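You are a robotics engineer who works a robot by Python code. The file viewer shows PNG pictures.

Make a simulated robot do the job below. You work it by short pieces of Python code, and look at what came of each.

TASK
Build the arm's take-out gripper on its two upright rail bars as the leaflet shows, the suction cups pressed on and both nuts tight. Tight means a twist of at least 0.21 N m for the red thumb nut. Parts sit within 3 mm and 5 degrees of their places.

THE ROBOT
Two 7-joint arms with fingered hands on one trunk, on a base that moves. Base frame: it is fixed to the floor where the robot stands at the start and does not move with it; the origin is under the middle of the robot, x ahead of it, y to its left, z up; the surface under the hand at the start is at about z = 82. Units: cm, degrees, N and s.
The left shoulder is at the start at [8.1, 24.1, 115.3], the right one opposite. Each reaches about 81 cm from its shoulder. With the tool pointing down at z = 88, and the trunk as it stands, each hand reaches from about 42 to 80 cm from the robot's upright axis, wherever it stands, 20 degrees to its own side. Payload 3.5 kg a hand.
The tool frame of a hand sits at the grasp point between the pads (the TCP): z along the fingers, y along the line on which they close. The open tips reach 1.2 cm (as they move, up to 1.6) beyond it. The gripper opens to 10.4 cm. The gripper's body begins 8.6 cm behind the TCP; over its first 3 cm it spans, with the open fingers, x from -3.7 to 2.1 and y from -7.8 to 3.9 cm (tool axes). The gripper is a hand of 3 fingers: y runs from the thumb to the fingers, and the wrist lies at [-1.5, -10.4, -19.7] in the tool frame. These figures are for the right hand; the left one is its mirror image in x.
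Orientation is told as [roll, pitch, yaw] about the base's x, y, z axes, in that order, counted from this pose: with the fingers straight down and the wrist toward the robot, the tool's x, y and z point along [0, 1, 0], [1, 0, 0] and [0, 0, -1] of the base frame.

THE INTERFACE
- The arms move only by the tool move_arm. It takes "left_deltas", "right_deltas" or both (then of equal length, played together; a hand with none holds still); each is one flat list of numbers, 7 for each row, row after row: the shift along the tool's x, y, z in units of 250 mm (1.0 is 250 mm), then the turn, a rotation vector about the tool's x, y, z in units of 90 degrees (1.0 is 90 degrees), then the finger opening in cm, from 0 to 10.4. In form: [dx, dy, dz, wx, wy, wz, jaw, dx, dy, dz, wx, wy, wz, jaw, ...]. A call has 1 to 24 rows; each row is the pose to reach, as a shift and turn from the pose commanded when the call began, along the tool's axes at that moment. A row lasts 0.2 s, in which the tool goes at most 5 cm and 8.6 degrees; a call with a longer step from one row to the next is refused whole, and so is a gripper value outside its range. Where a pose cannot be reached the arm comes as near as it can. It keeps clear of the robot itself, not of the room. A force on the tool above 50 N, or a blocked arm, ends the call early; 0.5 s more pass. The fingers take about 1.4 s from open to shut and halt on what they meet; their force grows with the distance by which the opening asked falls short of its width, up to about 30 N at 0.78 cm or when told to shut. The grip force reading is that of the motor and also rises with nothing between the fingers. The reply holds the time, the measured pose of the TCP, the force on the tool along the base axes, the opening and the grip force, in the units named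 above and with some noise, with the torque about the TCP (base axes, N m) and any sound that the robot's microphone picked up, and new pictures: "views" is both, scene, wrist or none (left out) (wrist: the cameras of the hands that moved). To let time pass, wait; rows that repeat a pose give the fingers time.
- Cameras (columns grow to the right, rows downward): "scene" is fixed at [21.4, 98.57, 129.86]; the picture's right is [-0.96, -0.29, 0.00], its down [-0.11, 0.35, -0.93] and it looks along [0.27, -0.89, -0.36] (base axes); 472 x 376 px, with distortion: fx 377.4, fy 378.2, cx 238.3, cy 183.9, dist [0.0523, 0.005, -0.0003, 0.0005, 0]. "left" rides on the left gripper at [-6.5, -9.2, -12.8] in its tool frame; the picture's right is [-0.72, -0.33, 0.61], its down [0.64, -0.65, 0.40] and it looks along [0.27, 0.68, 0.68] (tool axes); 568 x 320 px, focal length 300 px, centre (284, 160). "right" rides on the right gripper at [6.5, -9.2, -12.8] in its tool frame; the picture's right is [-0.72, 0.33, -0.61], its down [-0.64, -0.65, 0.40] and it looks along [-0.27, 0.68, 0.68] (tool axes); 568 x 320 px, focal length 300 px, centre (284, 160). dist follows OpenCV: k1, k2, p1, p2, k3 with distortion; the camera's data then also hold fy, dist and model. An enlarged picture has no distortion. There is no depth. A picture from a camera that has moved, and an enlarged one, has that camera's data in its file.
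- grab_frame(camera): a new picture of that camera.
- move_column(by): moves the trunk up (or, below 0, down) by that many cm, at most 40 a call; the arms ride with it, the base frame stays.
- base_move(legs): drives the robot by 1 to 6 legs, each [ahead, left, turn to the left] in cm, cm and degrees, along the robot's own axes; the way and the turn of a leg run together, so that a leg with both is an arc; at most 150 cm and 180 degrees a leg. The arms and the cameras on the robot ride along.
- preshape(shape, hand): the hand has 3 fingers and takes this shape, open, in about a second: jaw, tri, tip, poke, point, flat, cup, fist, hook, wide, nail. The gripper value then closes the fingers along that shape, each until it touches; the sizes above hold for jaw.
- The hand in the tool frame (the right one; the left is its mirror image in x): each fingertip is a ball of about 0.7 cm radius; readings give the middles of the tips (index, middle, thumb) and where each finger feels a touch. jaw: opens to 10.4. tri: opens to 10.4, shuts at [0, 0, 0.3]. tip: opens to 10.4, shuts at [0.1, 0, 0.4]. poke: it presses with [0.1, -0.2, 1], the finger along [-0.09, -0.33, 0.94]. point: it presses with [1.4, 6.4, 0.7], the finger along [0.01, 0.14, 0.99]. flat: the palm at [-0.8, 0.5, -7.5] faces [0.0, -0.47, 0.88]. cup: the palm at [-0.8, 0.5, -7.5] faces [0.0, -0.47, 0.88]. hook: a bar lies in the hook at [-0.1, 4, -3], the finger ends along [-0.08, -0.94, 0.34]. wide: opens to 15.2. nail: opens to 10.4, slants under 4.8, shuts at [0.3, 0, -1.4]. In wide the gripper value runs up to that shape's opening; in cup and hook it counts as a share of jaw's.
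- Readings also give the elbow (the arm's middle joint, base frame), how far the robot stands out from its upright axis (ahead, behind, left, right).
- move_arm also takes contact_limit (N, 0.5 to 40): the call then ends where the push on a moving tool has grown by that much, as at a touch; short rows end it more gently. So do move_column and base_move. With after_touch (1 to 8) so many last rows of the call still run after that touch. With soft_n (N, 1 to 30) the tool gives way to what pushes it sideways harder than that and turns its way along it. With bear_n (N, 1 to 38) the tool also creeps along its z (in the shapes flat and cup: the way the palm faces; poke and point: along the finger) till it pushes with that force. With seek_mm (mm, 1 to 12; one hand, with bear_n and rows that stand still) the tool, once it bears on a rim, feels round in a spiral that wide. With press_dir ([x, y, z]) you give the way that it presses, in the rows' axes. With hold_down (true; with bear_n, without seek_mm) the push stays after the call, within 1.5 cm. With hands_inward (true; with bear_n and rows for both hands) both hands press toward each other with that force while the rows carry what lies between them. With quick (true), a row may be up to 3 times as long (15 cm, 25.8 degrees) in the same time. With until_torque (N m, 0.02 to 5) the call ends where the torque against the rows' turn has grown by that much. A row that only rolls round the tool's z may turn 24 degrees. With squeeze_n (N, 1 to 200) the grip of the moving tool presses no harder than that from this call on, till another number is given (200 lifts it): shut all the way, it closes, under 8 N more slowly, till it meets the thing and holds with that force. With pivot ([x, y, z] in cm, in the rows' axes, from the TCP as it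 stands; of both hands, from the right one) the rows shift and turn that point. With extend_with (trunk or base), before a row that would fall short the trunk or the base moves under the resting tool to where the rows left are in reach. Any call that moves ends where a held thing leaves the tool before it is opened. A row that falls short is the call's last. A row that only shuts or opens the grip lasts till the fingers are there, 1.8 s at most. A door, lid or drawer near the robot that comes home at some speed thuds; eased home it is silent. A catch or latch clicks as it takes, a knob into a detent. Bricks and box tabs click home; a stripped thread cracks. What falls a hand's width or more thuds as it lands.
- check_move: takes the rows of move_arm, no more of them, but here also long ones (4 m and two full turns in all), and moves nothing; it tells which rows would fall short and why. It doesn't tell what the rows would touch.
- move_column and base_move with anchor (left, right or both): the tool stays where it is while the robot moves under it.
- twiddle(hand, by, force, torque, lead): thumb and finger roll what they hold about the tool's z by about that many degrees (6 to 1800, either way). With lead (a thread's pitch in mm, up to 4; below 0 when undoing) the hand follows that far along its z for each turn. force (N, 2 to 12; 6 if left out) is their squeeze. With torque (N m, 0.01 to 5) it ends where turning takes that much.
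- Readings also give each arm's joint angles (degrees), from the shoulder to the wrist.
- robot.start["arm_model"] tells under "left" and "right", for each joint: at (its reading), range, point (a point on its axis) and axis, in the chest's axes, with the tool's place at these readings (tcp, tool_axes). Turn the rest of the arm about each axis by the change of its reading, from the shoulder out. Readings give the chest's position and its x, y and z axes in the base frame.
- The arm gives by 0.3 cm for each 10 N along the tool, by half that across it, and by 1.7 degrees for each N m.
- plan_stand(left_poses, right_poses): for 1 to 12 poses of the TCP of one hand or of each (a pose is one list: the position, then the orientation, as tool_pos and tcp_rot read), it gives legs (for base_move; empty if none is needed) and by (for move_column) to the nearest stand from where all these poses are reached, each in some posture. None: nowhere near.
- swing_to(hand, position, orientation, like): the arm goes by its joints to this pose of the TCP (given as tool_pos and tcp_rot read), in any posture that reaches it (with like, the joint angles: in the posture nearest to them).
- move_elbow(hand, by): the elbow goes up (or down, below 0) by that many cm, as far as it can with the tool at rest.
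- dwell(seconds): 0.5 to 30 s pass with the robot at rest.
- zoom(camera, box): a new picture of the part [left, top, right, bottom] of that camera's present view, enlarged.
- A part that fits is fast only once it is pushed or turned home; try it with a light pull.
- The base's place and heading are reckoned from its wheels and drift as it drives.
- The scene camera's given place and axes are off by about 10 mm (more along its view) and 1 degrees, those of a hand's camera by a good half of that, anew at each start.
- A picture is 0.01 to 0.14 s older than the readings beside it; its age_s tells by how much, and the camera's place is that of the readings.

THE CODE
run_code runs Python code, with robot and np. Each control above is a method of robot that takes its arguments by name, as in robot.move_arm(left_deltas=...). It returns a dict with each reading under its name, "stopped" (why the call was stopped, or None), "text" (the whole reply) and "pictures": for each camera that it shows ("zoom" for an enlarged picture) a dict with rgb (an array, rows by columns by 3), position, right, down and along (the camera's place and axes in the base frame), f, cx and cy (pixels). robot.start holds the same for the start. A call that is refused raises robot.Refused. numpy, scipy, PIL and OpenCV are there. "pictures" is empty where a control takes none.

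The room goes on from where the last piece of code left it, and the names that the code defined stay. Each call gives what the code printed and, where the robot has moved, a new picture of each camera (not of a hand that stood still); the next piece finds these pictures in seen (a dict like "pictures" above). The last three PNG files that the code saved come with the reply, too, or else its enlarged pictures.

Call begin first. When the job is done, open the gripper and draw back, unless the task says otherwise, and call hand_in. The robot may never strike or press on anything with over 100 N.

Request:
begin()

```text
The code runs in /workdir/runs/start0.
clock: 0.0
left_tool_pos: [39.09, 41.22, 124.57]
left_tcp_rot: [0.1, 0.0, 0.0]
left_contact_force: [0.1, 0.3, 0.7]
left_moment: [-0.01, 0.0, 0.01]
left_grip_width: 10.35
left_gripper_force: 0.2
left_shape: jaw
left_fingertips: [[-0.6, 5.8, 0.27], [1.09, 5.85, 0.35], [-0.05, -5.89, 0.24]]
left_joint angles: [120.7, 74.0, -49.6, 104.5, 91.9, -115.2, 29.3]
left_elbow: [17.19, 52.4, 120.76]
right_tool_pos: [52.7, 1.54, 127.24]
right_tcp_rot: [0.0, 0.0, 0.0]
right_contact_force: [-0.1, 0.1, -0.2]
right_moment: [-0.02, -0.01, 0.01]
right_grip_width: 10.36
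right_gripper_force: 0.1
right_shape: jaw
right_fingertips: [[0.62, 5.75, 0.28], [-1.15, 5.89, 0.44], [-0.03, -5.89, 0.18]]
right_joint angles: [122.6, -4.0, -52.7, 63.0, 57.2, -115.2, 54.7]
right_elbow: [35.31, -19.8, 128.62]
trunk travel left (down, up): [-25.0, 50.4]
robot x, y, heading: [0.28, 0.23, 0.1]
stands out: [60.3, 24.0, 59.3, 30.1]
chest position: [6.14, -0.09, 115.53]
chest axes: [[0.9853, 0.0, -0.1709], [0.0, 1.0, 0.0], [0.1709, 0.0, 0.9853]]
at 0 s; pictures: scene, right, left
```

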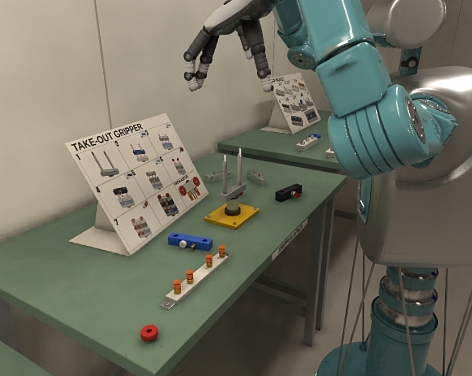

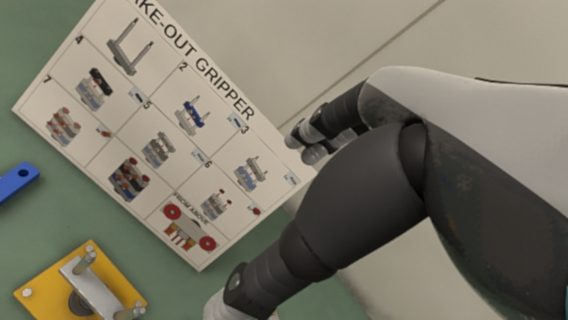

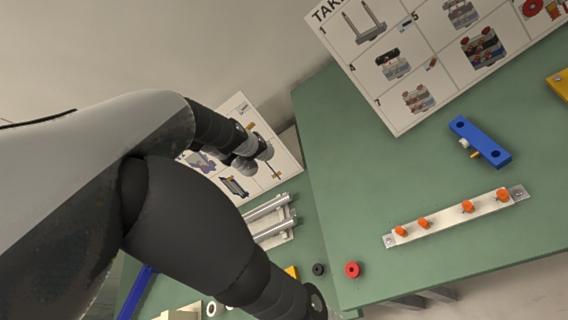

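```python
from PIL import Image
import os
print(os.getcwd())
print(robot.start.keys())
for k,v in robot.start['pictures'].items():
    print(k, {a:b for a,b in v.items() if a!='rgb'})
print(robot.start['arm_model'])
def save(p,name):
    Image.fromarray(np.asarray(p['rgb']).astype(np.uint8)).save(name)
z=robot.zoom(camera='right',box=[0,0,320,280]); print(z['text']); p=z['pictures']['zoom']; print(p['rgb'].shape); save(p,'a.png')
z=robot.zoom(camera='scene',box=[55,105,215,265]); save(z['pictures']['zoom'],'b.png')
z=robot.zoom(camera='scene',box=[130,140,320,350]); save(z['pictures']['zoom'],'c.png')
```

```text
/workdir/runs/start0
dict_keys(['stopped', 'text', 'clock', 'left_tool_pos', 'left_tcp_rot', 'left_contact_force', 'left_moment', 'left_grip_width', 'left_gripper_force', 'left_shape', 'left_fingertips', 'left_joint angles', 'left_elbow', 'right_tool_pos', 'right_tcp_rot', 'right_contact_force', 'right_moment', 'right_grip_width', 'right_gripper_force', 'right_shape', 'right_fingertips', 'right_joint angles', 'right_elbow', 'trunk travel left (down, up)', 'robot x, y, heading', 'stands out', 'chest position', 'chest axes', 'pictures', 'arm_model'])
scene {'position': array([ 21.4 ,  98.57, 129.86]), 'right': array([-0.9563, -0.2925,  0.    ]), 'down': array([-0.1065,  0.3482, -0.9313]), 'along': array([ 0.2724, -0.8906, -0.3642]), 'f': 377.4, 'cx': 238.3, 'cy': 183.9, 'fy': 378.2, 'dist': array([ 0.0523,  0.005 , -0.0003,  0.0005,  0.    ]), 'model': 'radial', 'age_s': 0.112}
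right {'position': array([ 43.49,   7.92, 140.15]), 'right': array([ 0.3262, -0.7183,  0.6144]), 'down': array([-0.6528, -0.6414, -0.4033]), 'along': array([ 0.6838, -0.2695, -0.6781]), 'f': 299.6, 'cx': 284.0, 'cy': 160.0, 'age_s': 0.09}
left {'position': array([ 29.81,  34.56, 137.41]), 'right': array([-0.3256, -0.7202, -0.6126]), 'down': array([-0.6529,  0.64  , -0.4052]), 'along': array([ 0.6839,  0.268 , -0.6786]), 'f': 299.6, 'cx': 284.0, 'cy': 160.0, 'age_s': 0.115}
{'left': {'at': [120.72, 74.01, -49.6, 104.46, 91.94, -115.17, 29.33], 'range': [[-66.0, 170.0], [-23.0, 147.0], [-147.0, 147.0], [2.0, 144.0], [-164.0, 164.0], [-115.0, 115.0], [-172.0, 172.0]], 'point': [[2.0, 17.35, 0.0], [2.0, 24.05, 0.0], [4.14, 32.75, 1.27], [10.0, 52.44, 6.92], [12.92, 51.02, 15.7], [17.27, 42.63, 32.1], [21.28, 42.63, 28.34]], 'axis': [[0.0, -1.0, 0.0], [-0.5109, 0.0, 0.8596], [-0.2368, -0.9613, -0.1408], [0.9247, -0.1786, -0.3363], [-0.2296, 0.4432, -0.8665], [-0.335, -0.8719, -0.3572], [-0.7294, 0.0, 0.6841]], 'slides': [False, False, False, False, False, False, False], 'tcp': [30.93, 41.12, 14.45], 'tool_axes': [[-0.0001, 1.0, -0.0001], [0.9853, 0.0001, 0.1709], [0.1709, 0.0, -0.9853]]}, 'right': {'at': [122.64, -3.97, -52.7, 63.04, 57.2, -115.17, 54.7], 'range': [[-66.0, 170.0], [-23.0, 147.0], [-147.0, 147.0], [2.0, 144.0], [-164.0, 164.0], [-115.0, 115.0], [-172.0, 172.0]], 'point': [[2.0, -17.35, 0.0], [2.0, -24.05, 0.0], [9.6, -23.43, 4.87], [26.26, -19.68, 17.61], [29.33, -13.96, 24.35], [30.24, 0.03, 37.08], [34.25, 0.02, 33.31]], 'axis': [[0.0, -1.0, 0.0], [0.5393, 0.0, -0.8421], [0.8401, 0.0692, 0.538], [-0.3937, -0.6045, 0.6925], [0.0482, 0.7387, 0.6723], [0.5583, -0.578, 0.5952], [0.7291, -0.0004, -0.6844]], 'slides': [False, False, False, False, False, False, False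], 'tcp': [43.9, 1.53, 19.42], 'tool_axes': [[0.0005, 1.0, -0.0001], [0.9854, -0.0004, 0.1705], [0.1705, -0.0002, -0.9854]]}}
1.14 times; it has an f, cx and cy of its own
(320, 568, 3)
at 0 s; pictures: a.png, b.png, c.png
```

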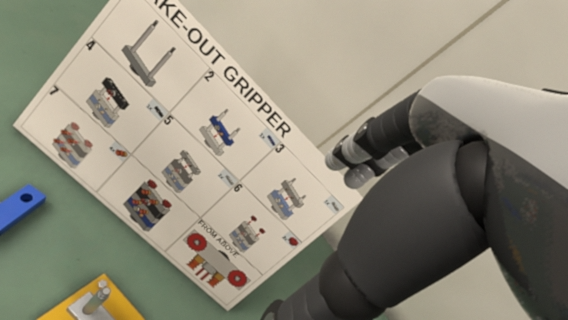

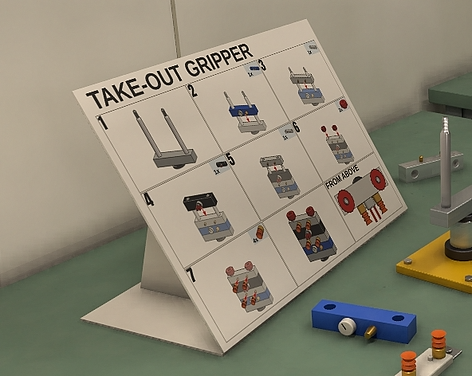

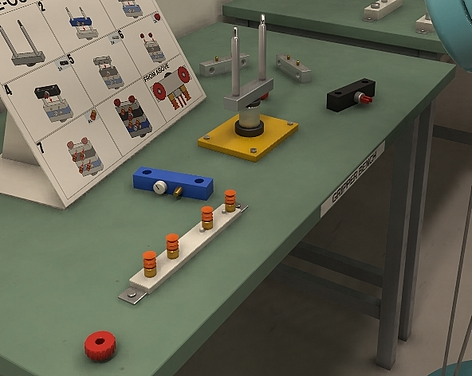

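```python
def zm(cam,box):
    return robot.zoom(camera=cam,box=box)['pictures']['zoom']
def grid(ps,name,cols=2,scale=1.5):
    ims=[Image.fromarray(np.asarray(p['rgb'] if isinstance(p,dict) else p).astype(np.uint8)) for p in ps]
    ims=[i.resize((int(i.width*scale),int(i.height*scale)),Image.LANCZOS) for i in ims]
    w=max(i.width for i in ims);h=max(i.height for i in ims)
    rows=(len(ims)+cols-1)//cols
    G=Image.new('RGB',(w*cols,h*rows))
    for k,i in enumerate(ims): G.paste(i,((k%cols)*w,(k//cols)*h))
    G.save(name)
def cz(cam,u,v,k=6):
    W,H=(472,376) if cam=='scene' else (568,320)
    w,h=W/k,H/k
    l=min(max(u-w/2,0),W-w);t=min(max(v-h/2,0),H-h)
    return zm(cam,[l,t,l+w,t+h])
ps=[cz('right',u,v,5) for u,v in [(128,48),(200,115),(260,175),(105,90),(168,152),(225,205)]]
grid(ps,'a.png',2,1.3)
ps=[cz('right',u,v,5) for u,v in [(72,125),(128,180),(190,228),(90,285)]]
grid(ps,'b.png',2,1.3)
ps=[cz('scene',u,v,6) for u,v in [(120,160),(165,150),(130,215),(175,195)]]
grid(ps,'c.png',2,1.5)
```

```text
at 0 s; pictures: a.png, b.png, c.png
```

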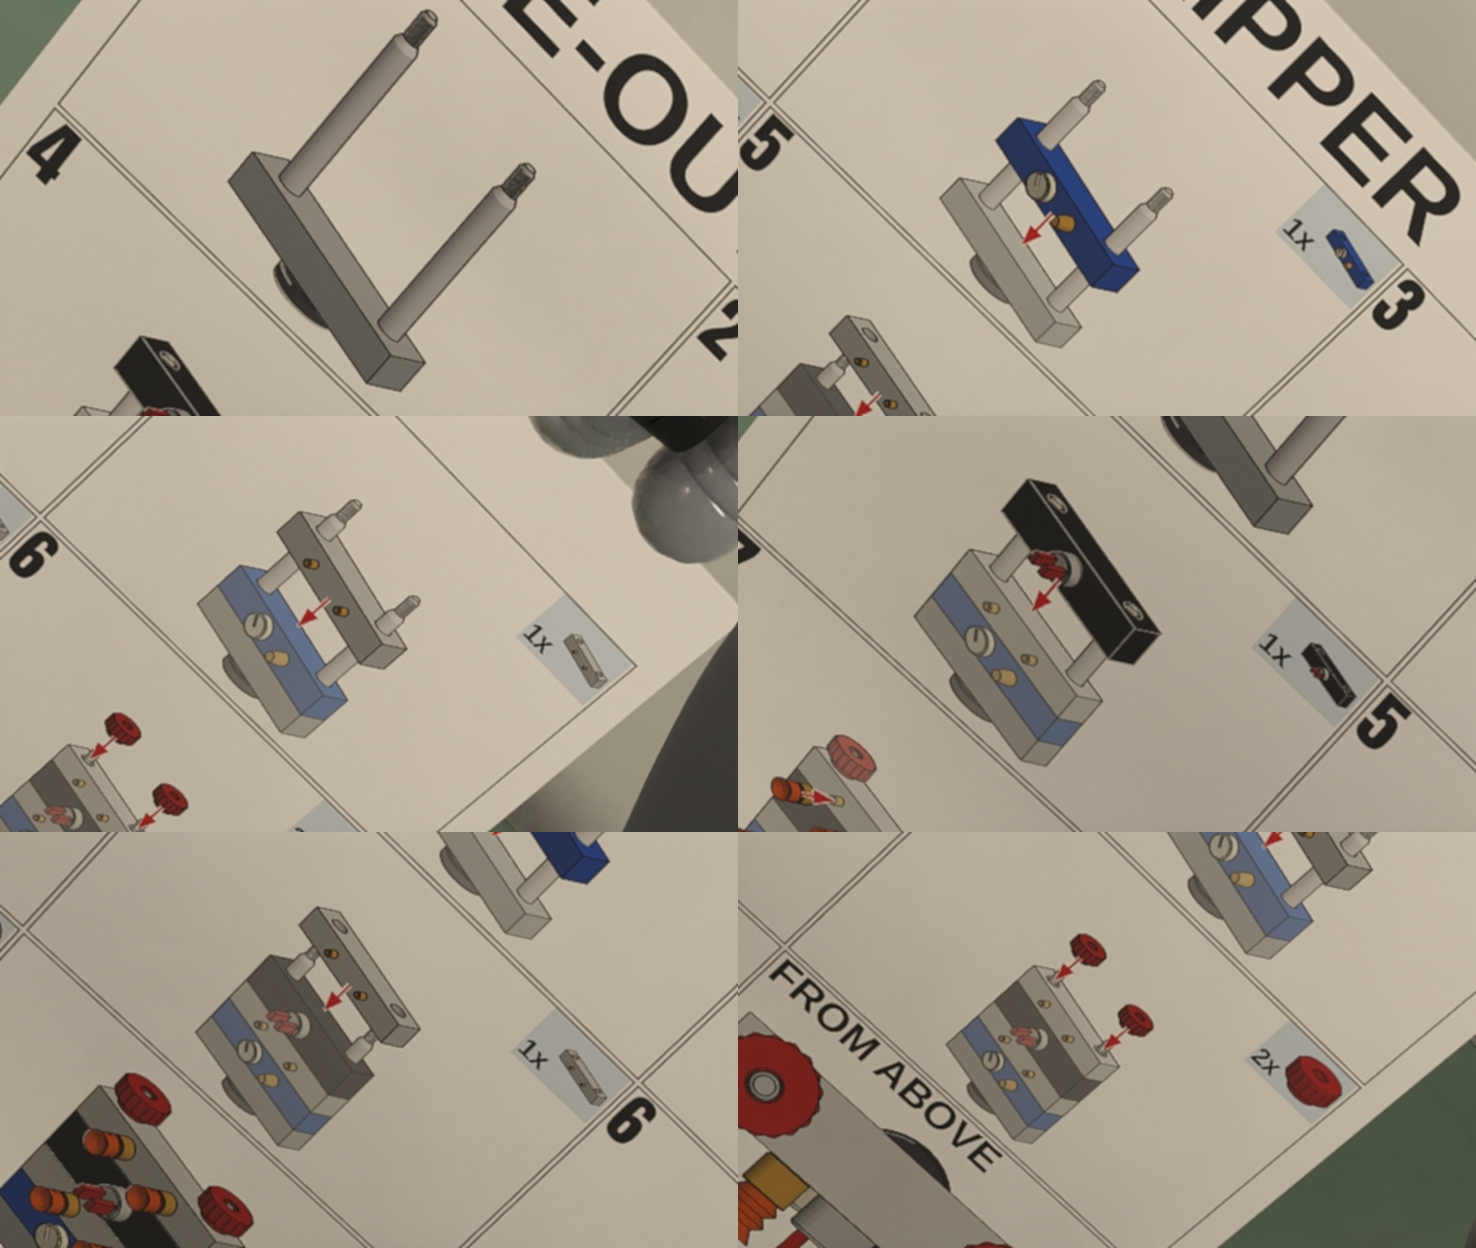

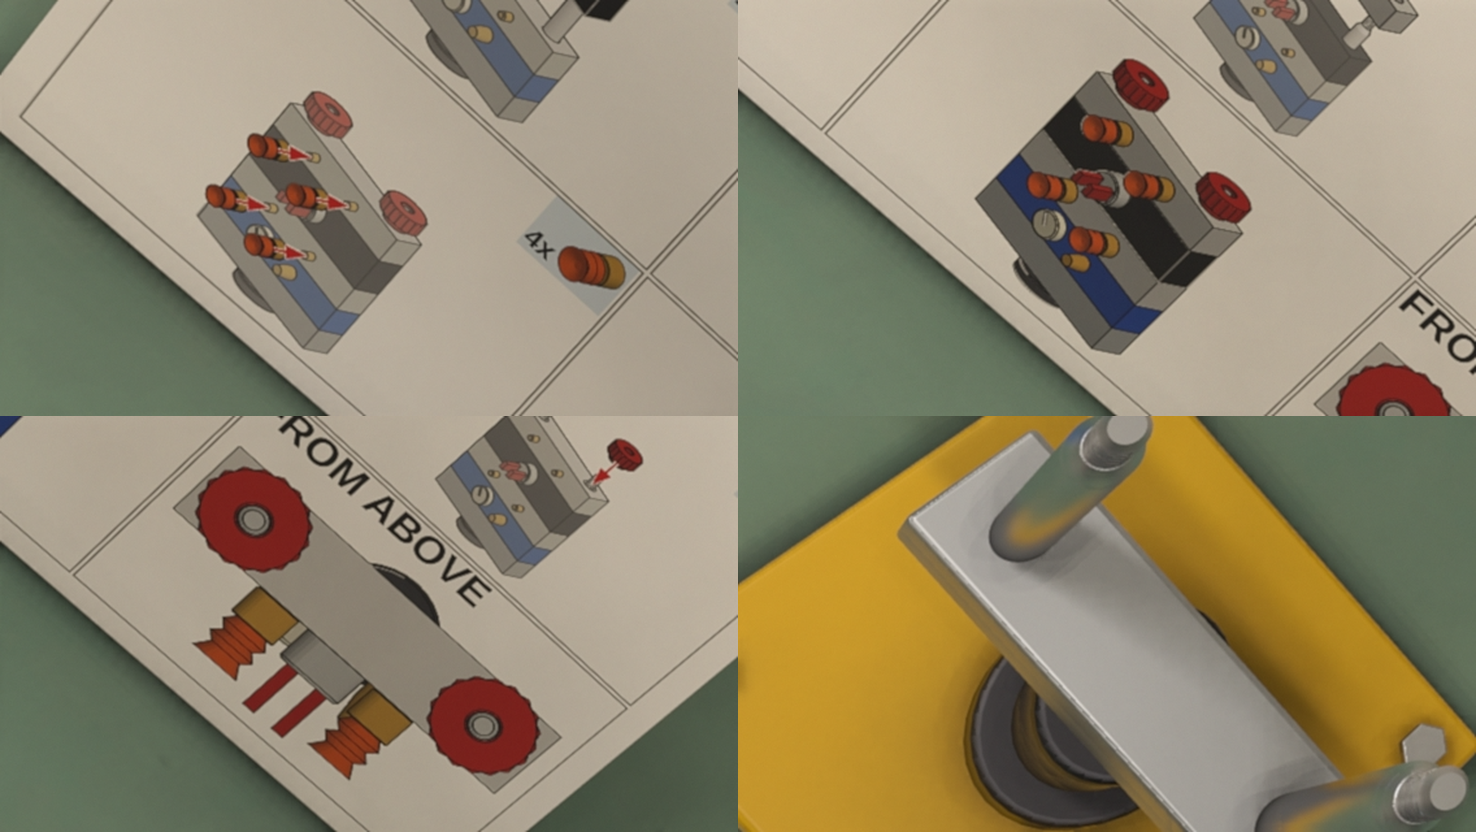

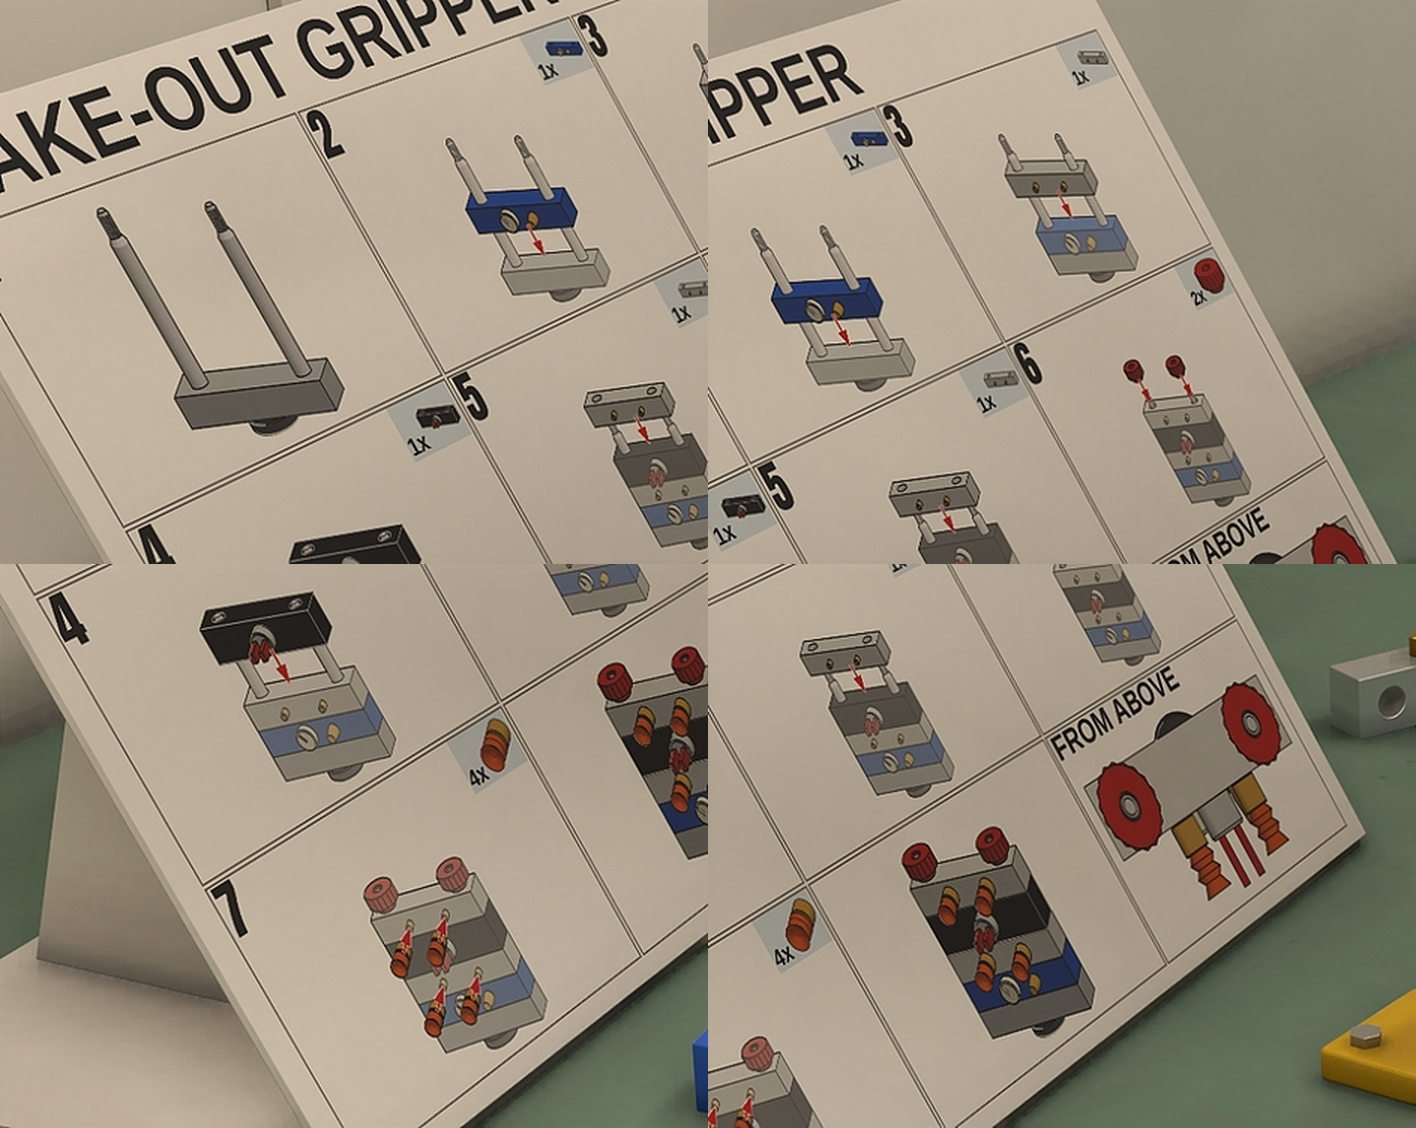

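```python
ps=[cz('scene',u,v,6) for u,v in [(235,175),(275,188),(232,205),(190,245),(195,280),(155,320)]]
grid(ps,'a.png',2,1.5)
ps=[cz('left',u,v,5) for u,v in [(480,140),(490,200),(415,230),(345,270)]]
grid(ps,'b.png',2,1.3)
```

```text
at 0 s; pictures: a.png, b.png
```

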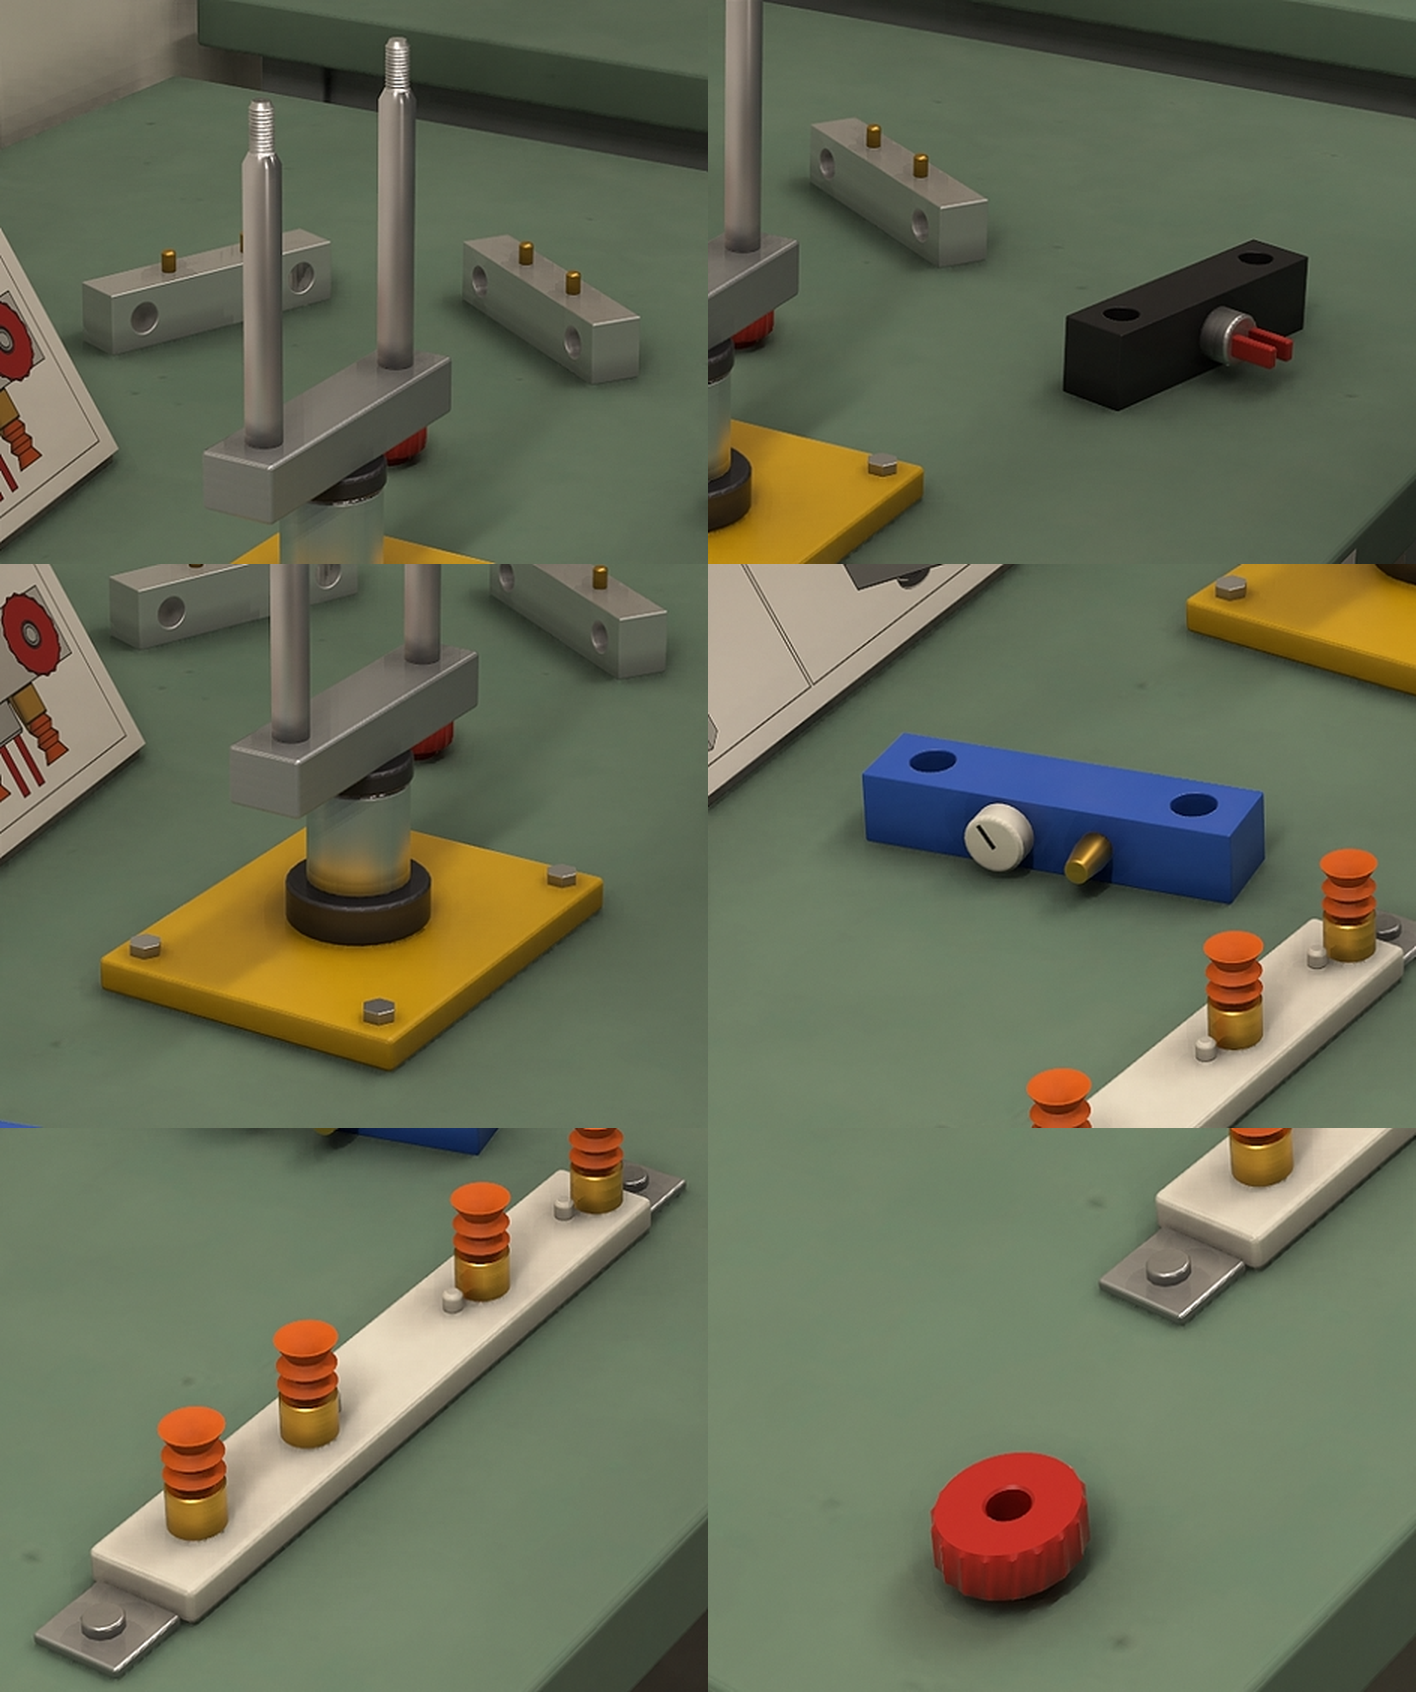

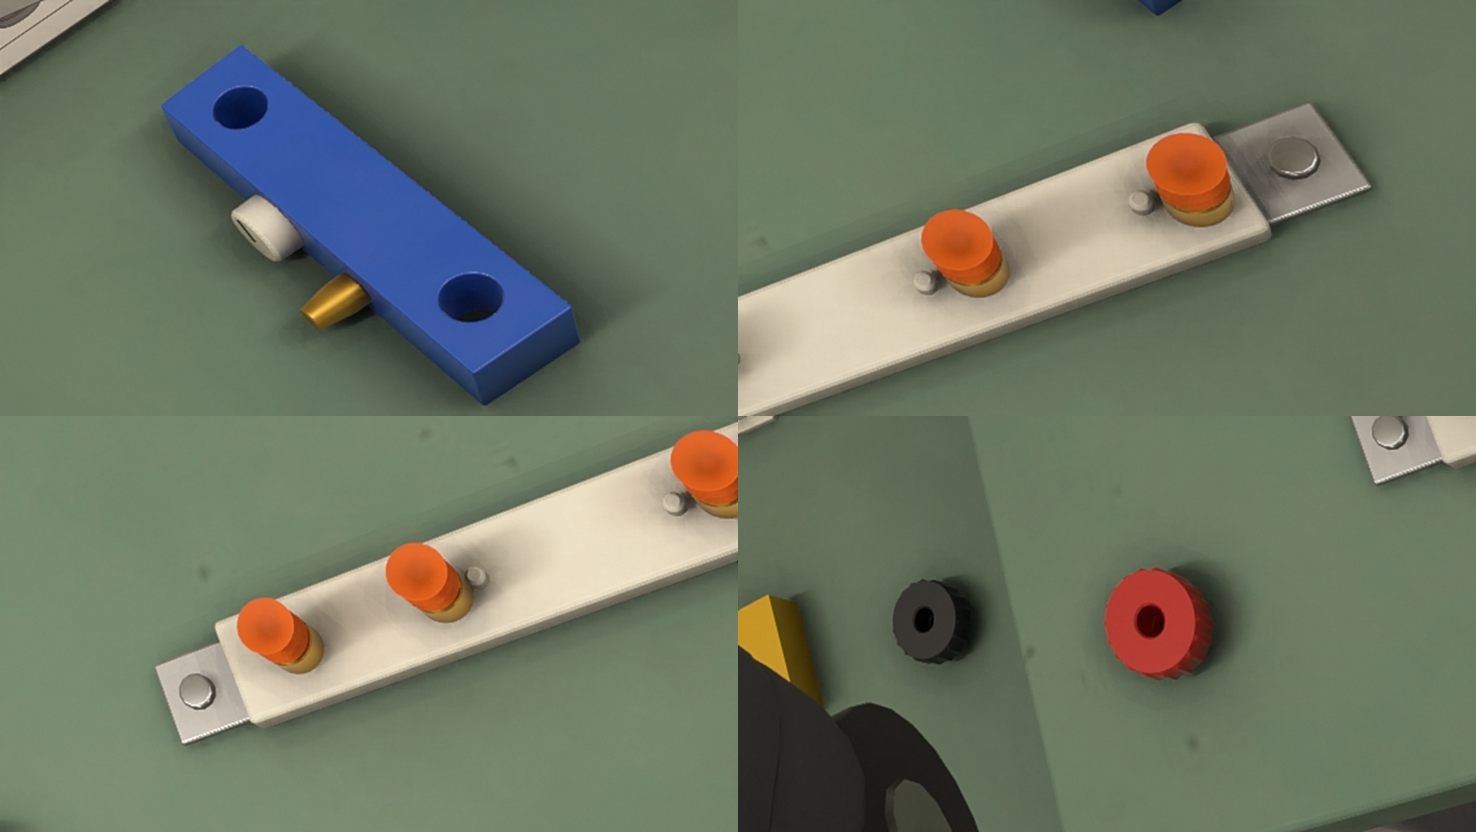

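```python
import cv2
from scipy.spatial.transform import Rotation as Ro
np.set_printoptions(precision=2,suppress=True,linewidth=160)
R0=np.array([[0,1,0],[1,0,0],[0,0,-1.]]).T
def rpy2R(r): return Ro.from_euler('xyz',r,degrees=True).as_matrix()@R0
def R2rpy(R): return Ro.from_matrix(R@R0.T).as_euler('xyz',degrees=True)
def ray(p,u,v):
    if 'dist' in p and p.get('dist') is not None:
        K=np.array([[p['f'],0,p['cx']],[0,p.get('fy',p['f']),p['cy']],[0,0,1]])
        x,y=cv2.undistortPoints(np.array([[[u,v]]],float),K,np.array(p['dist']))[0,0]
    else:
        x=(u-p['cx'])/p['f'];y=(v-p['cy'])/p['f']
    d=np.array(p['along'])+x*np.array(p['right'])+y*np.array(p['down'])
    return np.array(p['position'],float),d/np.linalg.norm(d)
def onz(p,u,v,z):
    o,d=ray(p,u,v); return o+d*(z-o[2])/d[2]
def proj(p,X):
    d=np.asarray(X,float)-p['position']
    x=d@p['right']/(d@p['along']);y=d@p['down']/(d@p['along'])
    if p.get('dist') is not None:
        k1,k2,p1,p2,k3=p['dist'];r2=x*x+y*y;s=1+k1*r2+k2*r2*r2
        x,y=x*s+2*p1*x*y+p2*(r2+2*x*x),y*s+p1*(r2+2*y*y)+2*p2*x*y
    return np.array([p['cx']+p['f']*x,p['cy']+p.get('fy',p['f'])*y]).T
def tri(rays):
    A=np.zeros((3,3));b=np.zeros(3)
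    for o,d in rays:
        M=np.eye(3)-np.outer(d,d);A+=M;b+=M@o
    X=np.linalg.solve(A,b)
    return X,[round(float(np.linalg.norm(np.cross(X-o,d))),2) for o,d in rays]
P=robot.start['pictures']
S=P['scene']
for n,(u,v) in dict(nut1=(149,331),cup1=(177,282),cup2=(189,272),cup3=(209,256),cup4=(222,246),blueL=(175,236),blueR=(205,240),plate=(232,215),black=(288,192),g1=(217,177),g2=(257,178),nut2=(239,193),leaf1=(128,256),leaf2=(208,193),edge1=(158,370),edge2=(347,177)).items():
    print(n,onz(S,u,v,82),onz(S,u,v,84))
print('nut',tri([ray(S,149,331),ray(P['left'],351.7,269.6)]))
print('cup1',tri([ray(S,177,282),ray(P['left'],399.5,230.5)]))
print('rail L',tri([ray(S,224.6,155),ray(P['right'],93,258)]))
print('rail R',tri([ray(S,240,148),ray(P['right'],142,313)]))
```

```text
nut1 [51.56 53.01 82.  ] [50.3  54.92 84.  ]
cup1 [53.02 38.94 82.  ] [51.7  41.43 84.  ]
cup2 [52.09 34.94 82.  ] [50.81 37.6  84.  ]
cup3 [50.24 27.7  82.  ] [49.04 30.66 84.  ]
cup4 [48.82 22.57 82.  ] [47.68 25.74 84.  ]
blueL [62.03 21.39 82.  ] [60.33 24.61 84.  ]
blueR [53.89 21.06 82.  ] [52.53 24.3  84.  ]
plate [51.76  5.5  82.  ] [50.49  9.39 84.  ]
black [ 39.38 -16.26  82.  ] [ 38.63 -11.46  84.  ]
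g1 [ 66.65 -22.79  82.  ] [ 64.76 -17.72  84.  ]
g2 [ 52.43 -26.05  82.  ] [ 51.13 -20.85  84.  ]
nut2 [ 54.58 -10.71  82.  ] [53.2  -6.14 84.  ]
leaf1 [68.32 33.11 82.  ] [66.36 35.84 84.  ]
leaf2 [64.31 -7.74 82.  ] [62.51 -3.3  84.  ]
edge1 [46.12 59.84 82.  ] [45.09 61.46 84.  ]
edge2 [ 21.43 -36.58  82.  ] [ 21.43 -30.93  84.  ]
nut (array([50.94, 53.79, 82.8 ]), [0.1, 0.1])
cup1 (array([51.23, 42.  , 84.41]), [0.17, 0.17])
rail L (array([ 52.64,   7.33, 100.31]), [0.46, 0.46])
rail R (array([ 50.68,  -0.66, 100.25]), [0.55, 0.55])
at 0 s; pictures: none, as the robot has not moved
```

```python
from scipy.spatial.transform import Slerp
ST={'last':robot.start}
CMD={}
JAW={'left':10.4,'right':10.4}
def meas(h,r=None):
    r=r or ST['last']
    return np.array(r[h+'_tool_pos'],float),rpy2R(r[h+'_tcp_rot'])
def sync(h): CMD[h]=meas(h)
sync('left');sync('right')
def rep(h,r=None):
    r=r or ST['last']
    print(h,'pos',r[h+'_tool_pos'],'rot',r[h+'_tcp_rot'],'F',r[h+'_contact_force'],'M',r[h+'_moment'],'w',r[h+'_grip_width'],'gf',r[h+'_gripper_force'],'stop',r['stopped'])
def row(h,p,R,jaw):
    p0,Rc=CMD[h]
    return list(Rc.T@(p-p0)/25.)+list(Ro.from_matrix(Rc.T@R).as_rotvec(degrees=True)/90.)+[float(jaw)]
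def interp(p0,Ra,p1,Rb,step=3.,astep=6.,nmin=1):
    rv=Ro.from_matrix(Ra.T@Rb).as_rotvec()
    n=max(nmin,int(np.ceil(np.linalg.norm(p1-p0)/step)),int(np.ceil(np.degrees(np.linalg.norm(rv))/astep)))
    return [(p0+(p1-p0)*k/n,Ra@Ro.from_rotvec(rv*k/n).as_matrix()) for k in range(1,n+1)]
def toR(R,h):
    if R is None: return CMD[h][1]
    R=np.array(R,float)
    return rpy2R(R) if R.shape==(3,) else R
def run(h,poses,jaw=None,quiet=False,**kw):
    if jaw is not None: JAW[h]=jaw
    r=None
    for i in range(0,len(poses),24):
        ch=poses[i:i+24]
        d=sum([row(h,p,R,JAW[h]) for p,R in ch],[])
        r=getattr(robot,'move_arm')(**{h+'_deltas':[float(x) for x in d]},**kw)
        ST['last']=r
        pm,Rm=meas(h)
        if r['stopped'] or any(k in kw for k in ('bear_n','soft_n','seek_mm')):
            sync(h)
            if r['stopped']: break
        else:
            CMD[h]=ch[-1]
            e=np.linalg.norm(pm-ch[-1][0]);a=np.degrees(Ro.from_matrix(Rm.T@ch[-1][1]).magnitude())
            if e>0.6 or a>2.5:
                print('DEVIATION',round(e,2),round(a,1)); print(r['text']); break
    if not quiet: rep(h)
    return r
def go(h,p=None,R=None,jaw=None,step=3.,astep=6.,hold=0,**kw):
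    p=CMD[h][0] if p is None else np.array(p,float)
    R=toR(R,h)
    ps=interp(*CMD[h],p,R,step,astep)
    return run(h,ps+[ps[-1]]*hold,jaw,**kw)
def chk(h,poses):
    d=sum([row(h,np.array(p,float),toR(R,h),JAW[h]) for p,R in poses],[])
    r=robot.check_move(**{h+'_deltas':[float(x) for x in d]})
    return r['text']
print(chk('right',[([50,0,115],[0,0,0])]))
print(chk('right',[([45,-10,108],[0,0,0])]))
print(chk('right',[([40,-25,100],[0,0,0])]))
print(chk('right',[([52,3,105],[0,0,-14]),([52,3,92],[0,0,-14])]))
print(chk('right',[([52,3,105],[0,-90,-14]),([52,3,92],[0,-90,-14])]))
print(chk('left',[([52,3,105],[0,0,-14]),([52,3,92],[0,0,-14])]))
```

```text
every row is in reach
right fingertips at the last pose, as now bent (base frame): [[55.8, 0.6, 114.7], [55.9, -1.1, 114.6], [44.1, 0.0, 114.8]]
every row is in reach
right fingertips at the last pose, as now bent (base frame): [[50.8, -9.4, 107.7], [50.9, -11.1, 107.6], [39.1, -10.0, 107.8]]
right hand would fall short: row 1 (row 1: joint 4 at its end (1 is at the shoulder); short by 3.3 cm and 0.0 degrees; the last pose is in reach with the trunk moved by 10.0 cm; with extend_with the robot looks for a place from which the rows are in reach)
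right fingertips at the last pose, as now bent (base frame): [[45.8, -24.4, 99.7], [45.9, -26.1, 99.6], [34.1, -25.0, 99.8]]
every row is in reach
right fingertips at the last pose, as now bent (base frame): [[57.8, 2.2, 91.7], [57.5, 0.5, 91.6], [46.3, 4.4, 91.8]]
right hand would fall short: row 1, 2 (row 1: joint 2, 6 at its end (1 is at the shoulder); short by 4.9 cm and 21.0 degrees; another posture of the arm reaches the last pose; with extend_with the robot looks for a place from which the rows are in reach)
right fingertips at the last pose, as now bent (base frame): [[52.4, 3.5, 97.8], [52.1, 1.8, 97.9], [52.2, 2.9, 86.1]]
every row is in reach
left fingertips at the last pose, as now bent (base frame): [[57.5, 0.9, 91.8], [58.0, 2.5, 91.7], [46.3, 4.3, 91.9]]
at 0 s; pictures: scene
```

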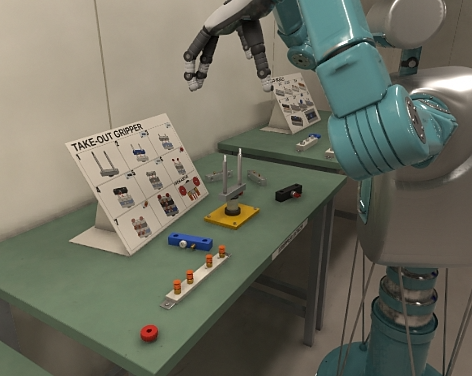

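```python
r=go('right',[48,-15,112],[0,0,0],step=4)
print(r['text'])
```

```text
right pos [48.17, -14.93, 111.89] rot [0.0, 0.0, 0.0] F [0.2, 0.0, 0.0] M [0.04, 0.0, 0.0] w 10.36 gf 0.1 stop None
clock: 1.9
left_tool_pos: [39.09, 41.26, 124.58]
left_tcp_rot: [0.1, 0.0, 0.0]
left_contact_force: [0.1, -0.2, -0.4]
left_moment: [0.02, 0.02, 0.0]
left_grip_width: 10.35
left_gripper_force: 0.0
left_shape: jaw
left_fingertips: [[-0.6, 5.8, 0.27], [1.09, 5.85, 0.35], [-0.05, -5.89, 0.24]]
left_joint angles: [121.2, 74.0, -50.0, 104.4, 92.0, -115.2, 29.3]
left_elbow: [17.19, 52.4, 120.76]
right_tool_pos: [48.17, -14.93, 111.89]
right_tcp_rot: [0.0, 0.0, 0.0]
right_contact_force: [0.2, 0.0, 0.0]
right_moment: [0.04, 0.0, 0.0]
right_grip_width: 10.36
right_gripper_force: 0.1
right_shape: jaw
right_fingertips: [[0.62, 5.75, 0.28], [-1.15, 5.89, 0.44], [-0.03, -5.89, 0.18]]
right_joint angles: [116.5, 42.2, -75.1, 118.5, 77.1, -97.8, 73.5]
right_elbow: [30.91, -42.26, 122.72]
right joints allow a turn about the tool's z of: [140.0, -170.0]
trunk travel left (down, up): [-25.0, 50.4]
robot x, y, heading: [0.29, 0.24, 0.1]
stands out: [55.7, 24.0, 59.3, 48.9]
chest position: [6.16, -0.06, 115.49]
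chest axes: [[0.9852, 0.0, -0.1713], [0.0, 1.0, -0.0002], [0.1713, 0.0002, 0.9852]]
at 2 s; pictures: scene, right
```

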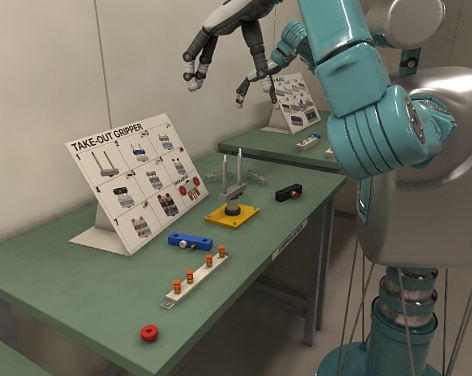

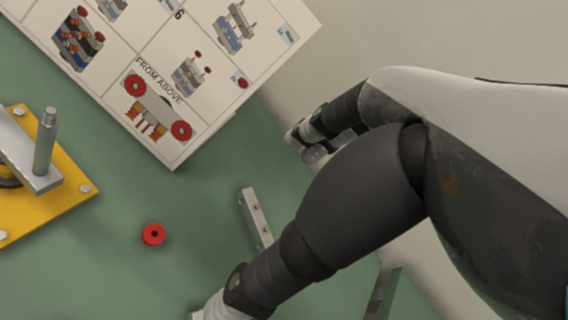

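```python
A=seen['right']
print({a:b for a,b in A.items() if a!='rgb'})
print('leaf top right',tri([ray(S,167,113),ray(A,323,25)]))
print('leaf bot right',tri([ray(S,208,193),ray(A,172,172)]), tri([ray(P['right'],199,272),ray(A,172,172)]))
print('leaf top left',tri([ray(S,65,143),ray(P['left'],304,17)]))
print('leaf bot left',tri([ray(S,128,256),ray(P['left'],396,138),ray(P['right'],11,110)]))
print('rail R',tri([ray(A,51,111),ray(P['right'],142,313)]))
MNT={}
for h in ('left','right'):
    p=P[h];t,R=meas(h,robot.start)
    MNT[h]=(R.T@(p['position']-t),R.T@np.array([p['right'],p['down'],p['along']]).T)
    print(MNT[h])
z=zm('right',[100,100,200,156]);print({a:b for a,b in z.items() if a!='rgb'})
```

```text
{'position': array([ 38.96,  -8.6 , 124.76]), 'right': array([ 0.33, -0.72,  0.61]), 'down': array([-0.65, -0.64, -0.4 ]), 'along': array([ 0.68, -0.27, -0.68]), 'f': 299.6, 'cx': 284.0, 'cy': 160.0, 'age_s': 0.108}
leaf top right (array([ 79.45, -11.51, 107.37]), [0.83, 0.83])
leaf bot right (array([64.82, -9.78, 80.93]), [0.35, 0.35]) (array([63.57, -9.74, 82.3 ]), [0.06, 0.06])
leaf top left (array([ 84.01,  29.68, 107.43]), [0.62, 0.62])
leaf bot left (array([68.56, 32.14, 81.57]), [0.38, 0.65, 0.49])
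rail R (array([ 49.91,  -0.41, 102.32]), [0.13, 0.13])
(array([ -6.64,  -9.28, -12.85]), array([[-0.72,  0.64,  0.27],
       [-0.33, -0.65,  0.68],
       [ 0.61,  0.41,  0.68]]))
(array([  6.38,  -9.21, -12.91]), array([[-0.72, -0.64, -0.27],
       [ 0.33, -0.65,  0.68],
       [-0.61,  0.4 ,  0.68]]))
{'position': array([ 38.96,  -8.6 , 124.76]), 'right': array([ 0.33, -0.72,  0.61]), 'down': array([-0.65, -0.64, -0.4 ]), 'along': array([ 0.68, -0.27, -0.68]), 'f': 1702.0, 'cx': 1045.1, 'cy': 341.8, 'age_s': 0.108}
at 2 s; pictures: 038_zoom.png
```

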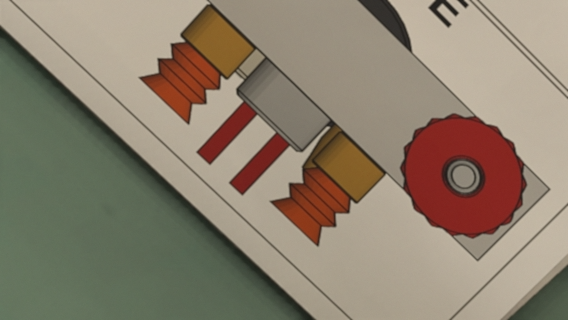

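```python
CAMP={'right':np.array([6.5,-9.2,-12.8]),'left':np.array([-6.5,-9.2,-12.8])}
def viewpose(h,T,d,rpy,uv=None):
    R=toR(rpy,h)
    if uv is None: uv=(150,160) if h=='right' else (418,160)
    v=np.array([(uv[0]-284)/299.6,(uv[1]-160)/299.6,1]);v/=np.linalg.norm(v)
    c=np.array(T,float)-d*(R@MNT[h][1]@v)
    return c-R@CAMP[h],R
cands=[([56,0,90],40,[0,0,0]),([56,0,90],40,[0,0,40]),([56,0,90],42,[0,20,-20]),([56,0,90],42,[-20,10,20]),([56,0,90],42,[20,15,0]),([56,0,90],42,[0,25,60]),([56,0,90],42,[0,-15,15]),([56,0,90],42,[0,15,-50])]
for T,d,rp in cands:
    p,R=viewpose('right',T,d,rp)
    print(rp,p,chk('right',[(p,R)]).split('\n')[0])
```

```text
[0, 0, 0] [ 45.56  -8.39 111.99] every row is in reach
[0, 0, 40] [ 53.39 -13.14 111.99] every row is in reach
[0, 20, -20] [ 50.64  -7.08 116.21] every row is in reach
[-20, 10, 20] [ 49.49  -2.21 116.81] every row is in reach
[20, 15, 0] [ 49.99 -16.09 111.7 ] every row is in reach
[0, 25, 60] [ 63.19  -4.52 116.34] right hand would fall short: row 1 (row 1: the arm is stretched; short by 3.2 cm and 11.0 degrees; no clear posture reaches the last pose from here; it does with the base 10.0 cm ahead and 0.0 to the left and the trunk moved by 15.0; it does with the tool turned by [9.0, -27.0, 9.0] degrees about the base axes; with extend_with the robot looks for a place from which the rows are in reach)
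[0, -15, 15] [ 41.6  -12.64 109.97] right hand would fall short: row 1 (row 1: joint 4 at its end (1 is at the shoulder); short by 0.4 cm and 1.0 degrees; the last pose is in reach with the trunk moved by -5.0 cm; with extend_with the robot looks for a place from which the rows are in reach)
[0, 15, -50] [ 46.36  -1.71 115.88] every row is in reach
at 2 s; pictures: scene
```

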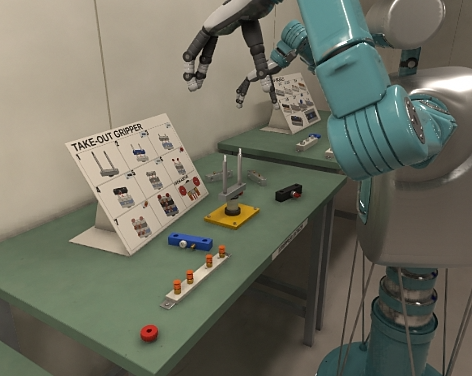

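```python
import pickle,glob
def clean():
    for f in glob.glob('*_zoom.png'):
        try: os.remove(f)
        except: pass
def mosaic(h,k=3,cols=None,rows=None):
    cols=cols if cols is not None else ((0,1) if h=='right' else (1,2)) if k==3 else range(k)
    rows=rows if rows is not None else range(k)
    cols=list(cols);rows=list(rows)
    W,H=568,320
    out=np.zeros((H*len(rows),W*len(cols),3),np.uint8);ps=[]
    for j,rr in enumerate(rows):
        for i,c in enumerate(cols):
            p=zm(h,[c*W/k,rr*H/k,(c+1)*W/k,(rr+1)*H/k]);ps.append(p)
            out[j*H:(j+1)*H,i*W:(i+1)*W]=p['rgb']
    q={a:np.mean([p[a] for p in ps],axis=0) for a in ('position','right','down','along')}
    q.update(f=ps[0]['f'],cx=ps[0]['cx'],cy=ps[0]['cy'],rgb=out,cam=h,tool=meas(h),sd=np.std([p['position'] for p in ps],axis=0),allc=[(p['f'],p['cx'],p['cy']) for p in ps])
    return q
VR=[]
for i in (0,1,4,3,2,7):
    T,d,rp=cands[i]
    p,R=viewpose('right',T,d,rp)
    go('right',p,R,step=4,astep=8)
    robot.dwell(seconds=0.5)
    q=mosaic('right');VR.append(q);print(q['sd'],q['allc'])
grid(VR,'a.png',3,0.5)
```

```text
right pos [45.56, -8.32, 111.95] rot [-0.1, 0.0, -0.1] F [0.2, 0.4, 0.2] M [0.02, 0.0, 0.02] w 10.36 gf 0.1 stop None
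[0. 0. 0.] [(898.6, 851.7, 479.9), (898.6, 284.0, 479.8), (899.1, 852.2, 160.0), (898.6, 284.0, 160.0), (898.6, 851.7, -159.9), (898.6, 284.0, -159.8)]
right pos [53.5, -13.1, 112.02] rot [-0.1, -0.2, 40.1] F [1.4, -0.3, 0.3] M [-0.01, 0.03, 0.03] w 10.36 gf 0.0 stop None
[0. 0. 0.] [(898.6, 851.7, 479.9), (898.6, 284.0, 479.8), (899.1, 852.2, 160.0), (898.6, 284.0, 160.0), (898.6, 851.7, -159.9), (898.6, 284.0, -159.8)]
right pos [50.01, -16.12, 111.66] rot [20.1, 14.9, -0.2] F [0.1, 0.6, 0.1] M [0.03, 0.01, 0.02] w 10.36 gf 0.0 stop None
[0. 0. 0.] [(898.6, 851.7, 479.9), (898.6, 284.0, 479.8), (899.1, 852.2, 160.0), (898.6, 284.0, 160.0), (898.6, 851.7, -159.9), (898.6, 284.0, -159.8)]
right pos [49.5, -2.31, 116.85] rot [-20.0, 10.0, 20.0] F [0.0, -0.6, 0.6] M [0.02, 0.01, -0.01] w 10.36 gf 0.1 stop None
[0. 0. 0.] [(898.6, 851.7, 479.9), (898.6, 284.0, 479.8), (899.1, 852.2, 160.0), (898.6, 284.0, 160.0), (898.6, 851.7, -159.9), (898.6, 284.0, -159.8)]
right pos [50.75, -7.16, 116.24] rot [-0.1, 19.8, -20.3] F [-0.1, -0.2, 0.5] M [0.03, -0.02, -0.03] w 10.36 gf 0.0 stop None
[0. 0. 0.] [(898.6, 851.7, 479.9), (898.6, 284.0, 479.8), (899.1, 852.2, 160.0), (898.6, 284.0, 160.0), (898.6, 851.7, -159.9), (898.6, 284.0, -159.8)]
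right pos [46.4, -1.72, 115.9] rot [0.0, 14.7, -50.1] F [0.3, 0.0, -0.4] M [-0.04, 0.02, -0.05] w 10.36 gf 0.1 stop None
[0. 0. 0.] [(898.6, 851.7, 479.9), (898.6, 284.0, 479.8), (899.1, 852.2, 160.0), (898.6, 284.0, 160.0), (898.6, 851.7, -159.9), (898.6, 284.0, -159.8)]
at 14 s; pictures: scene, right, a.png
```

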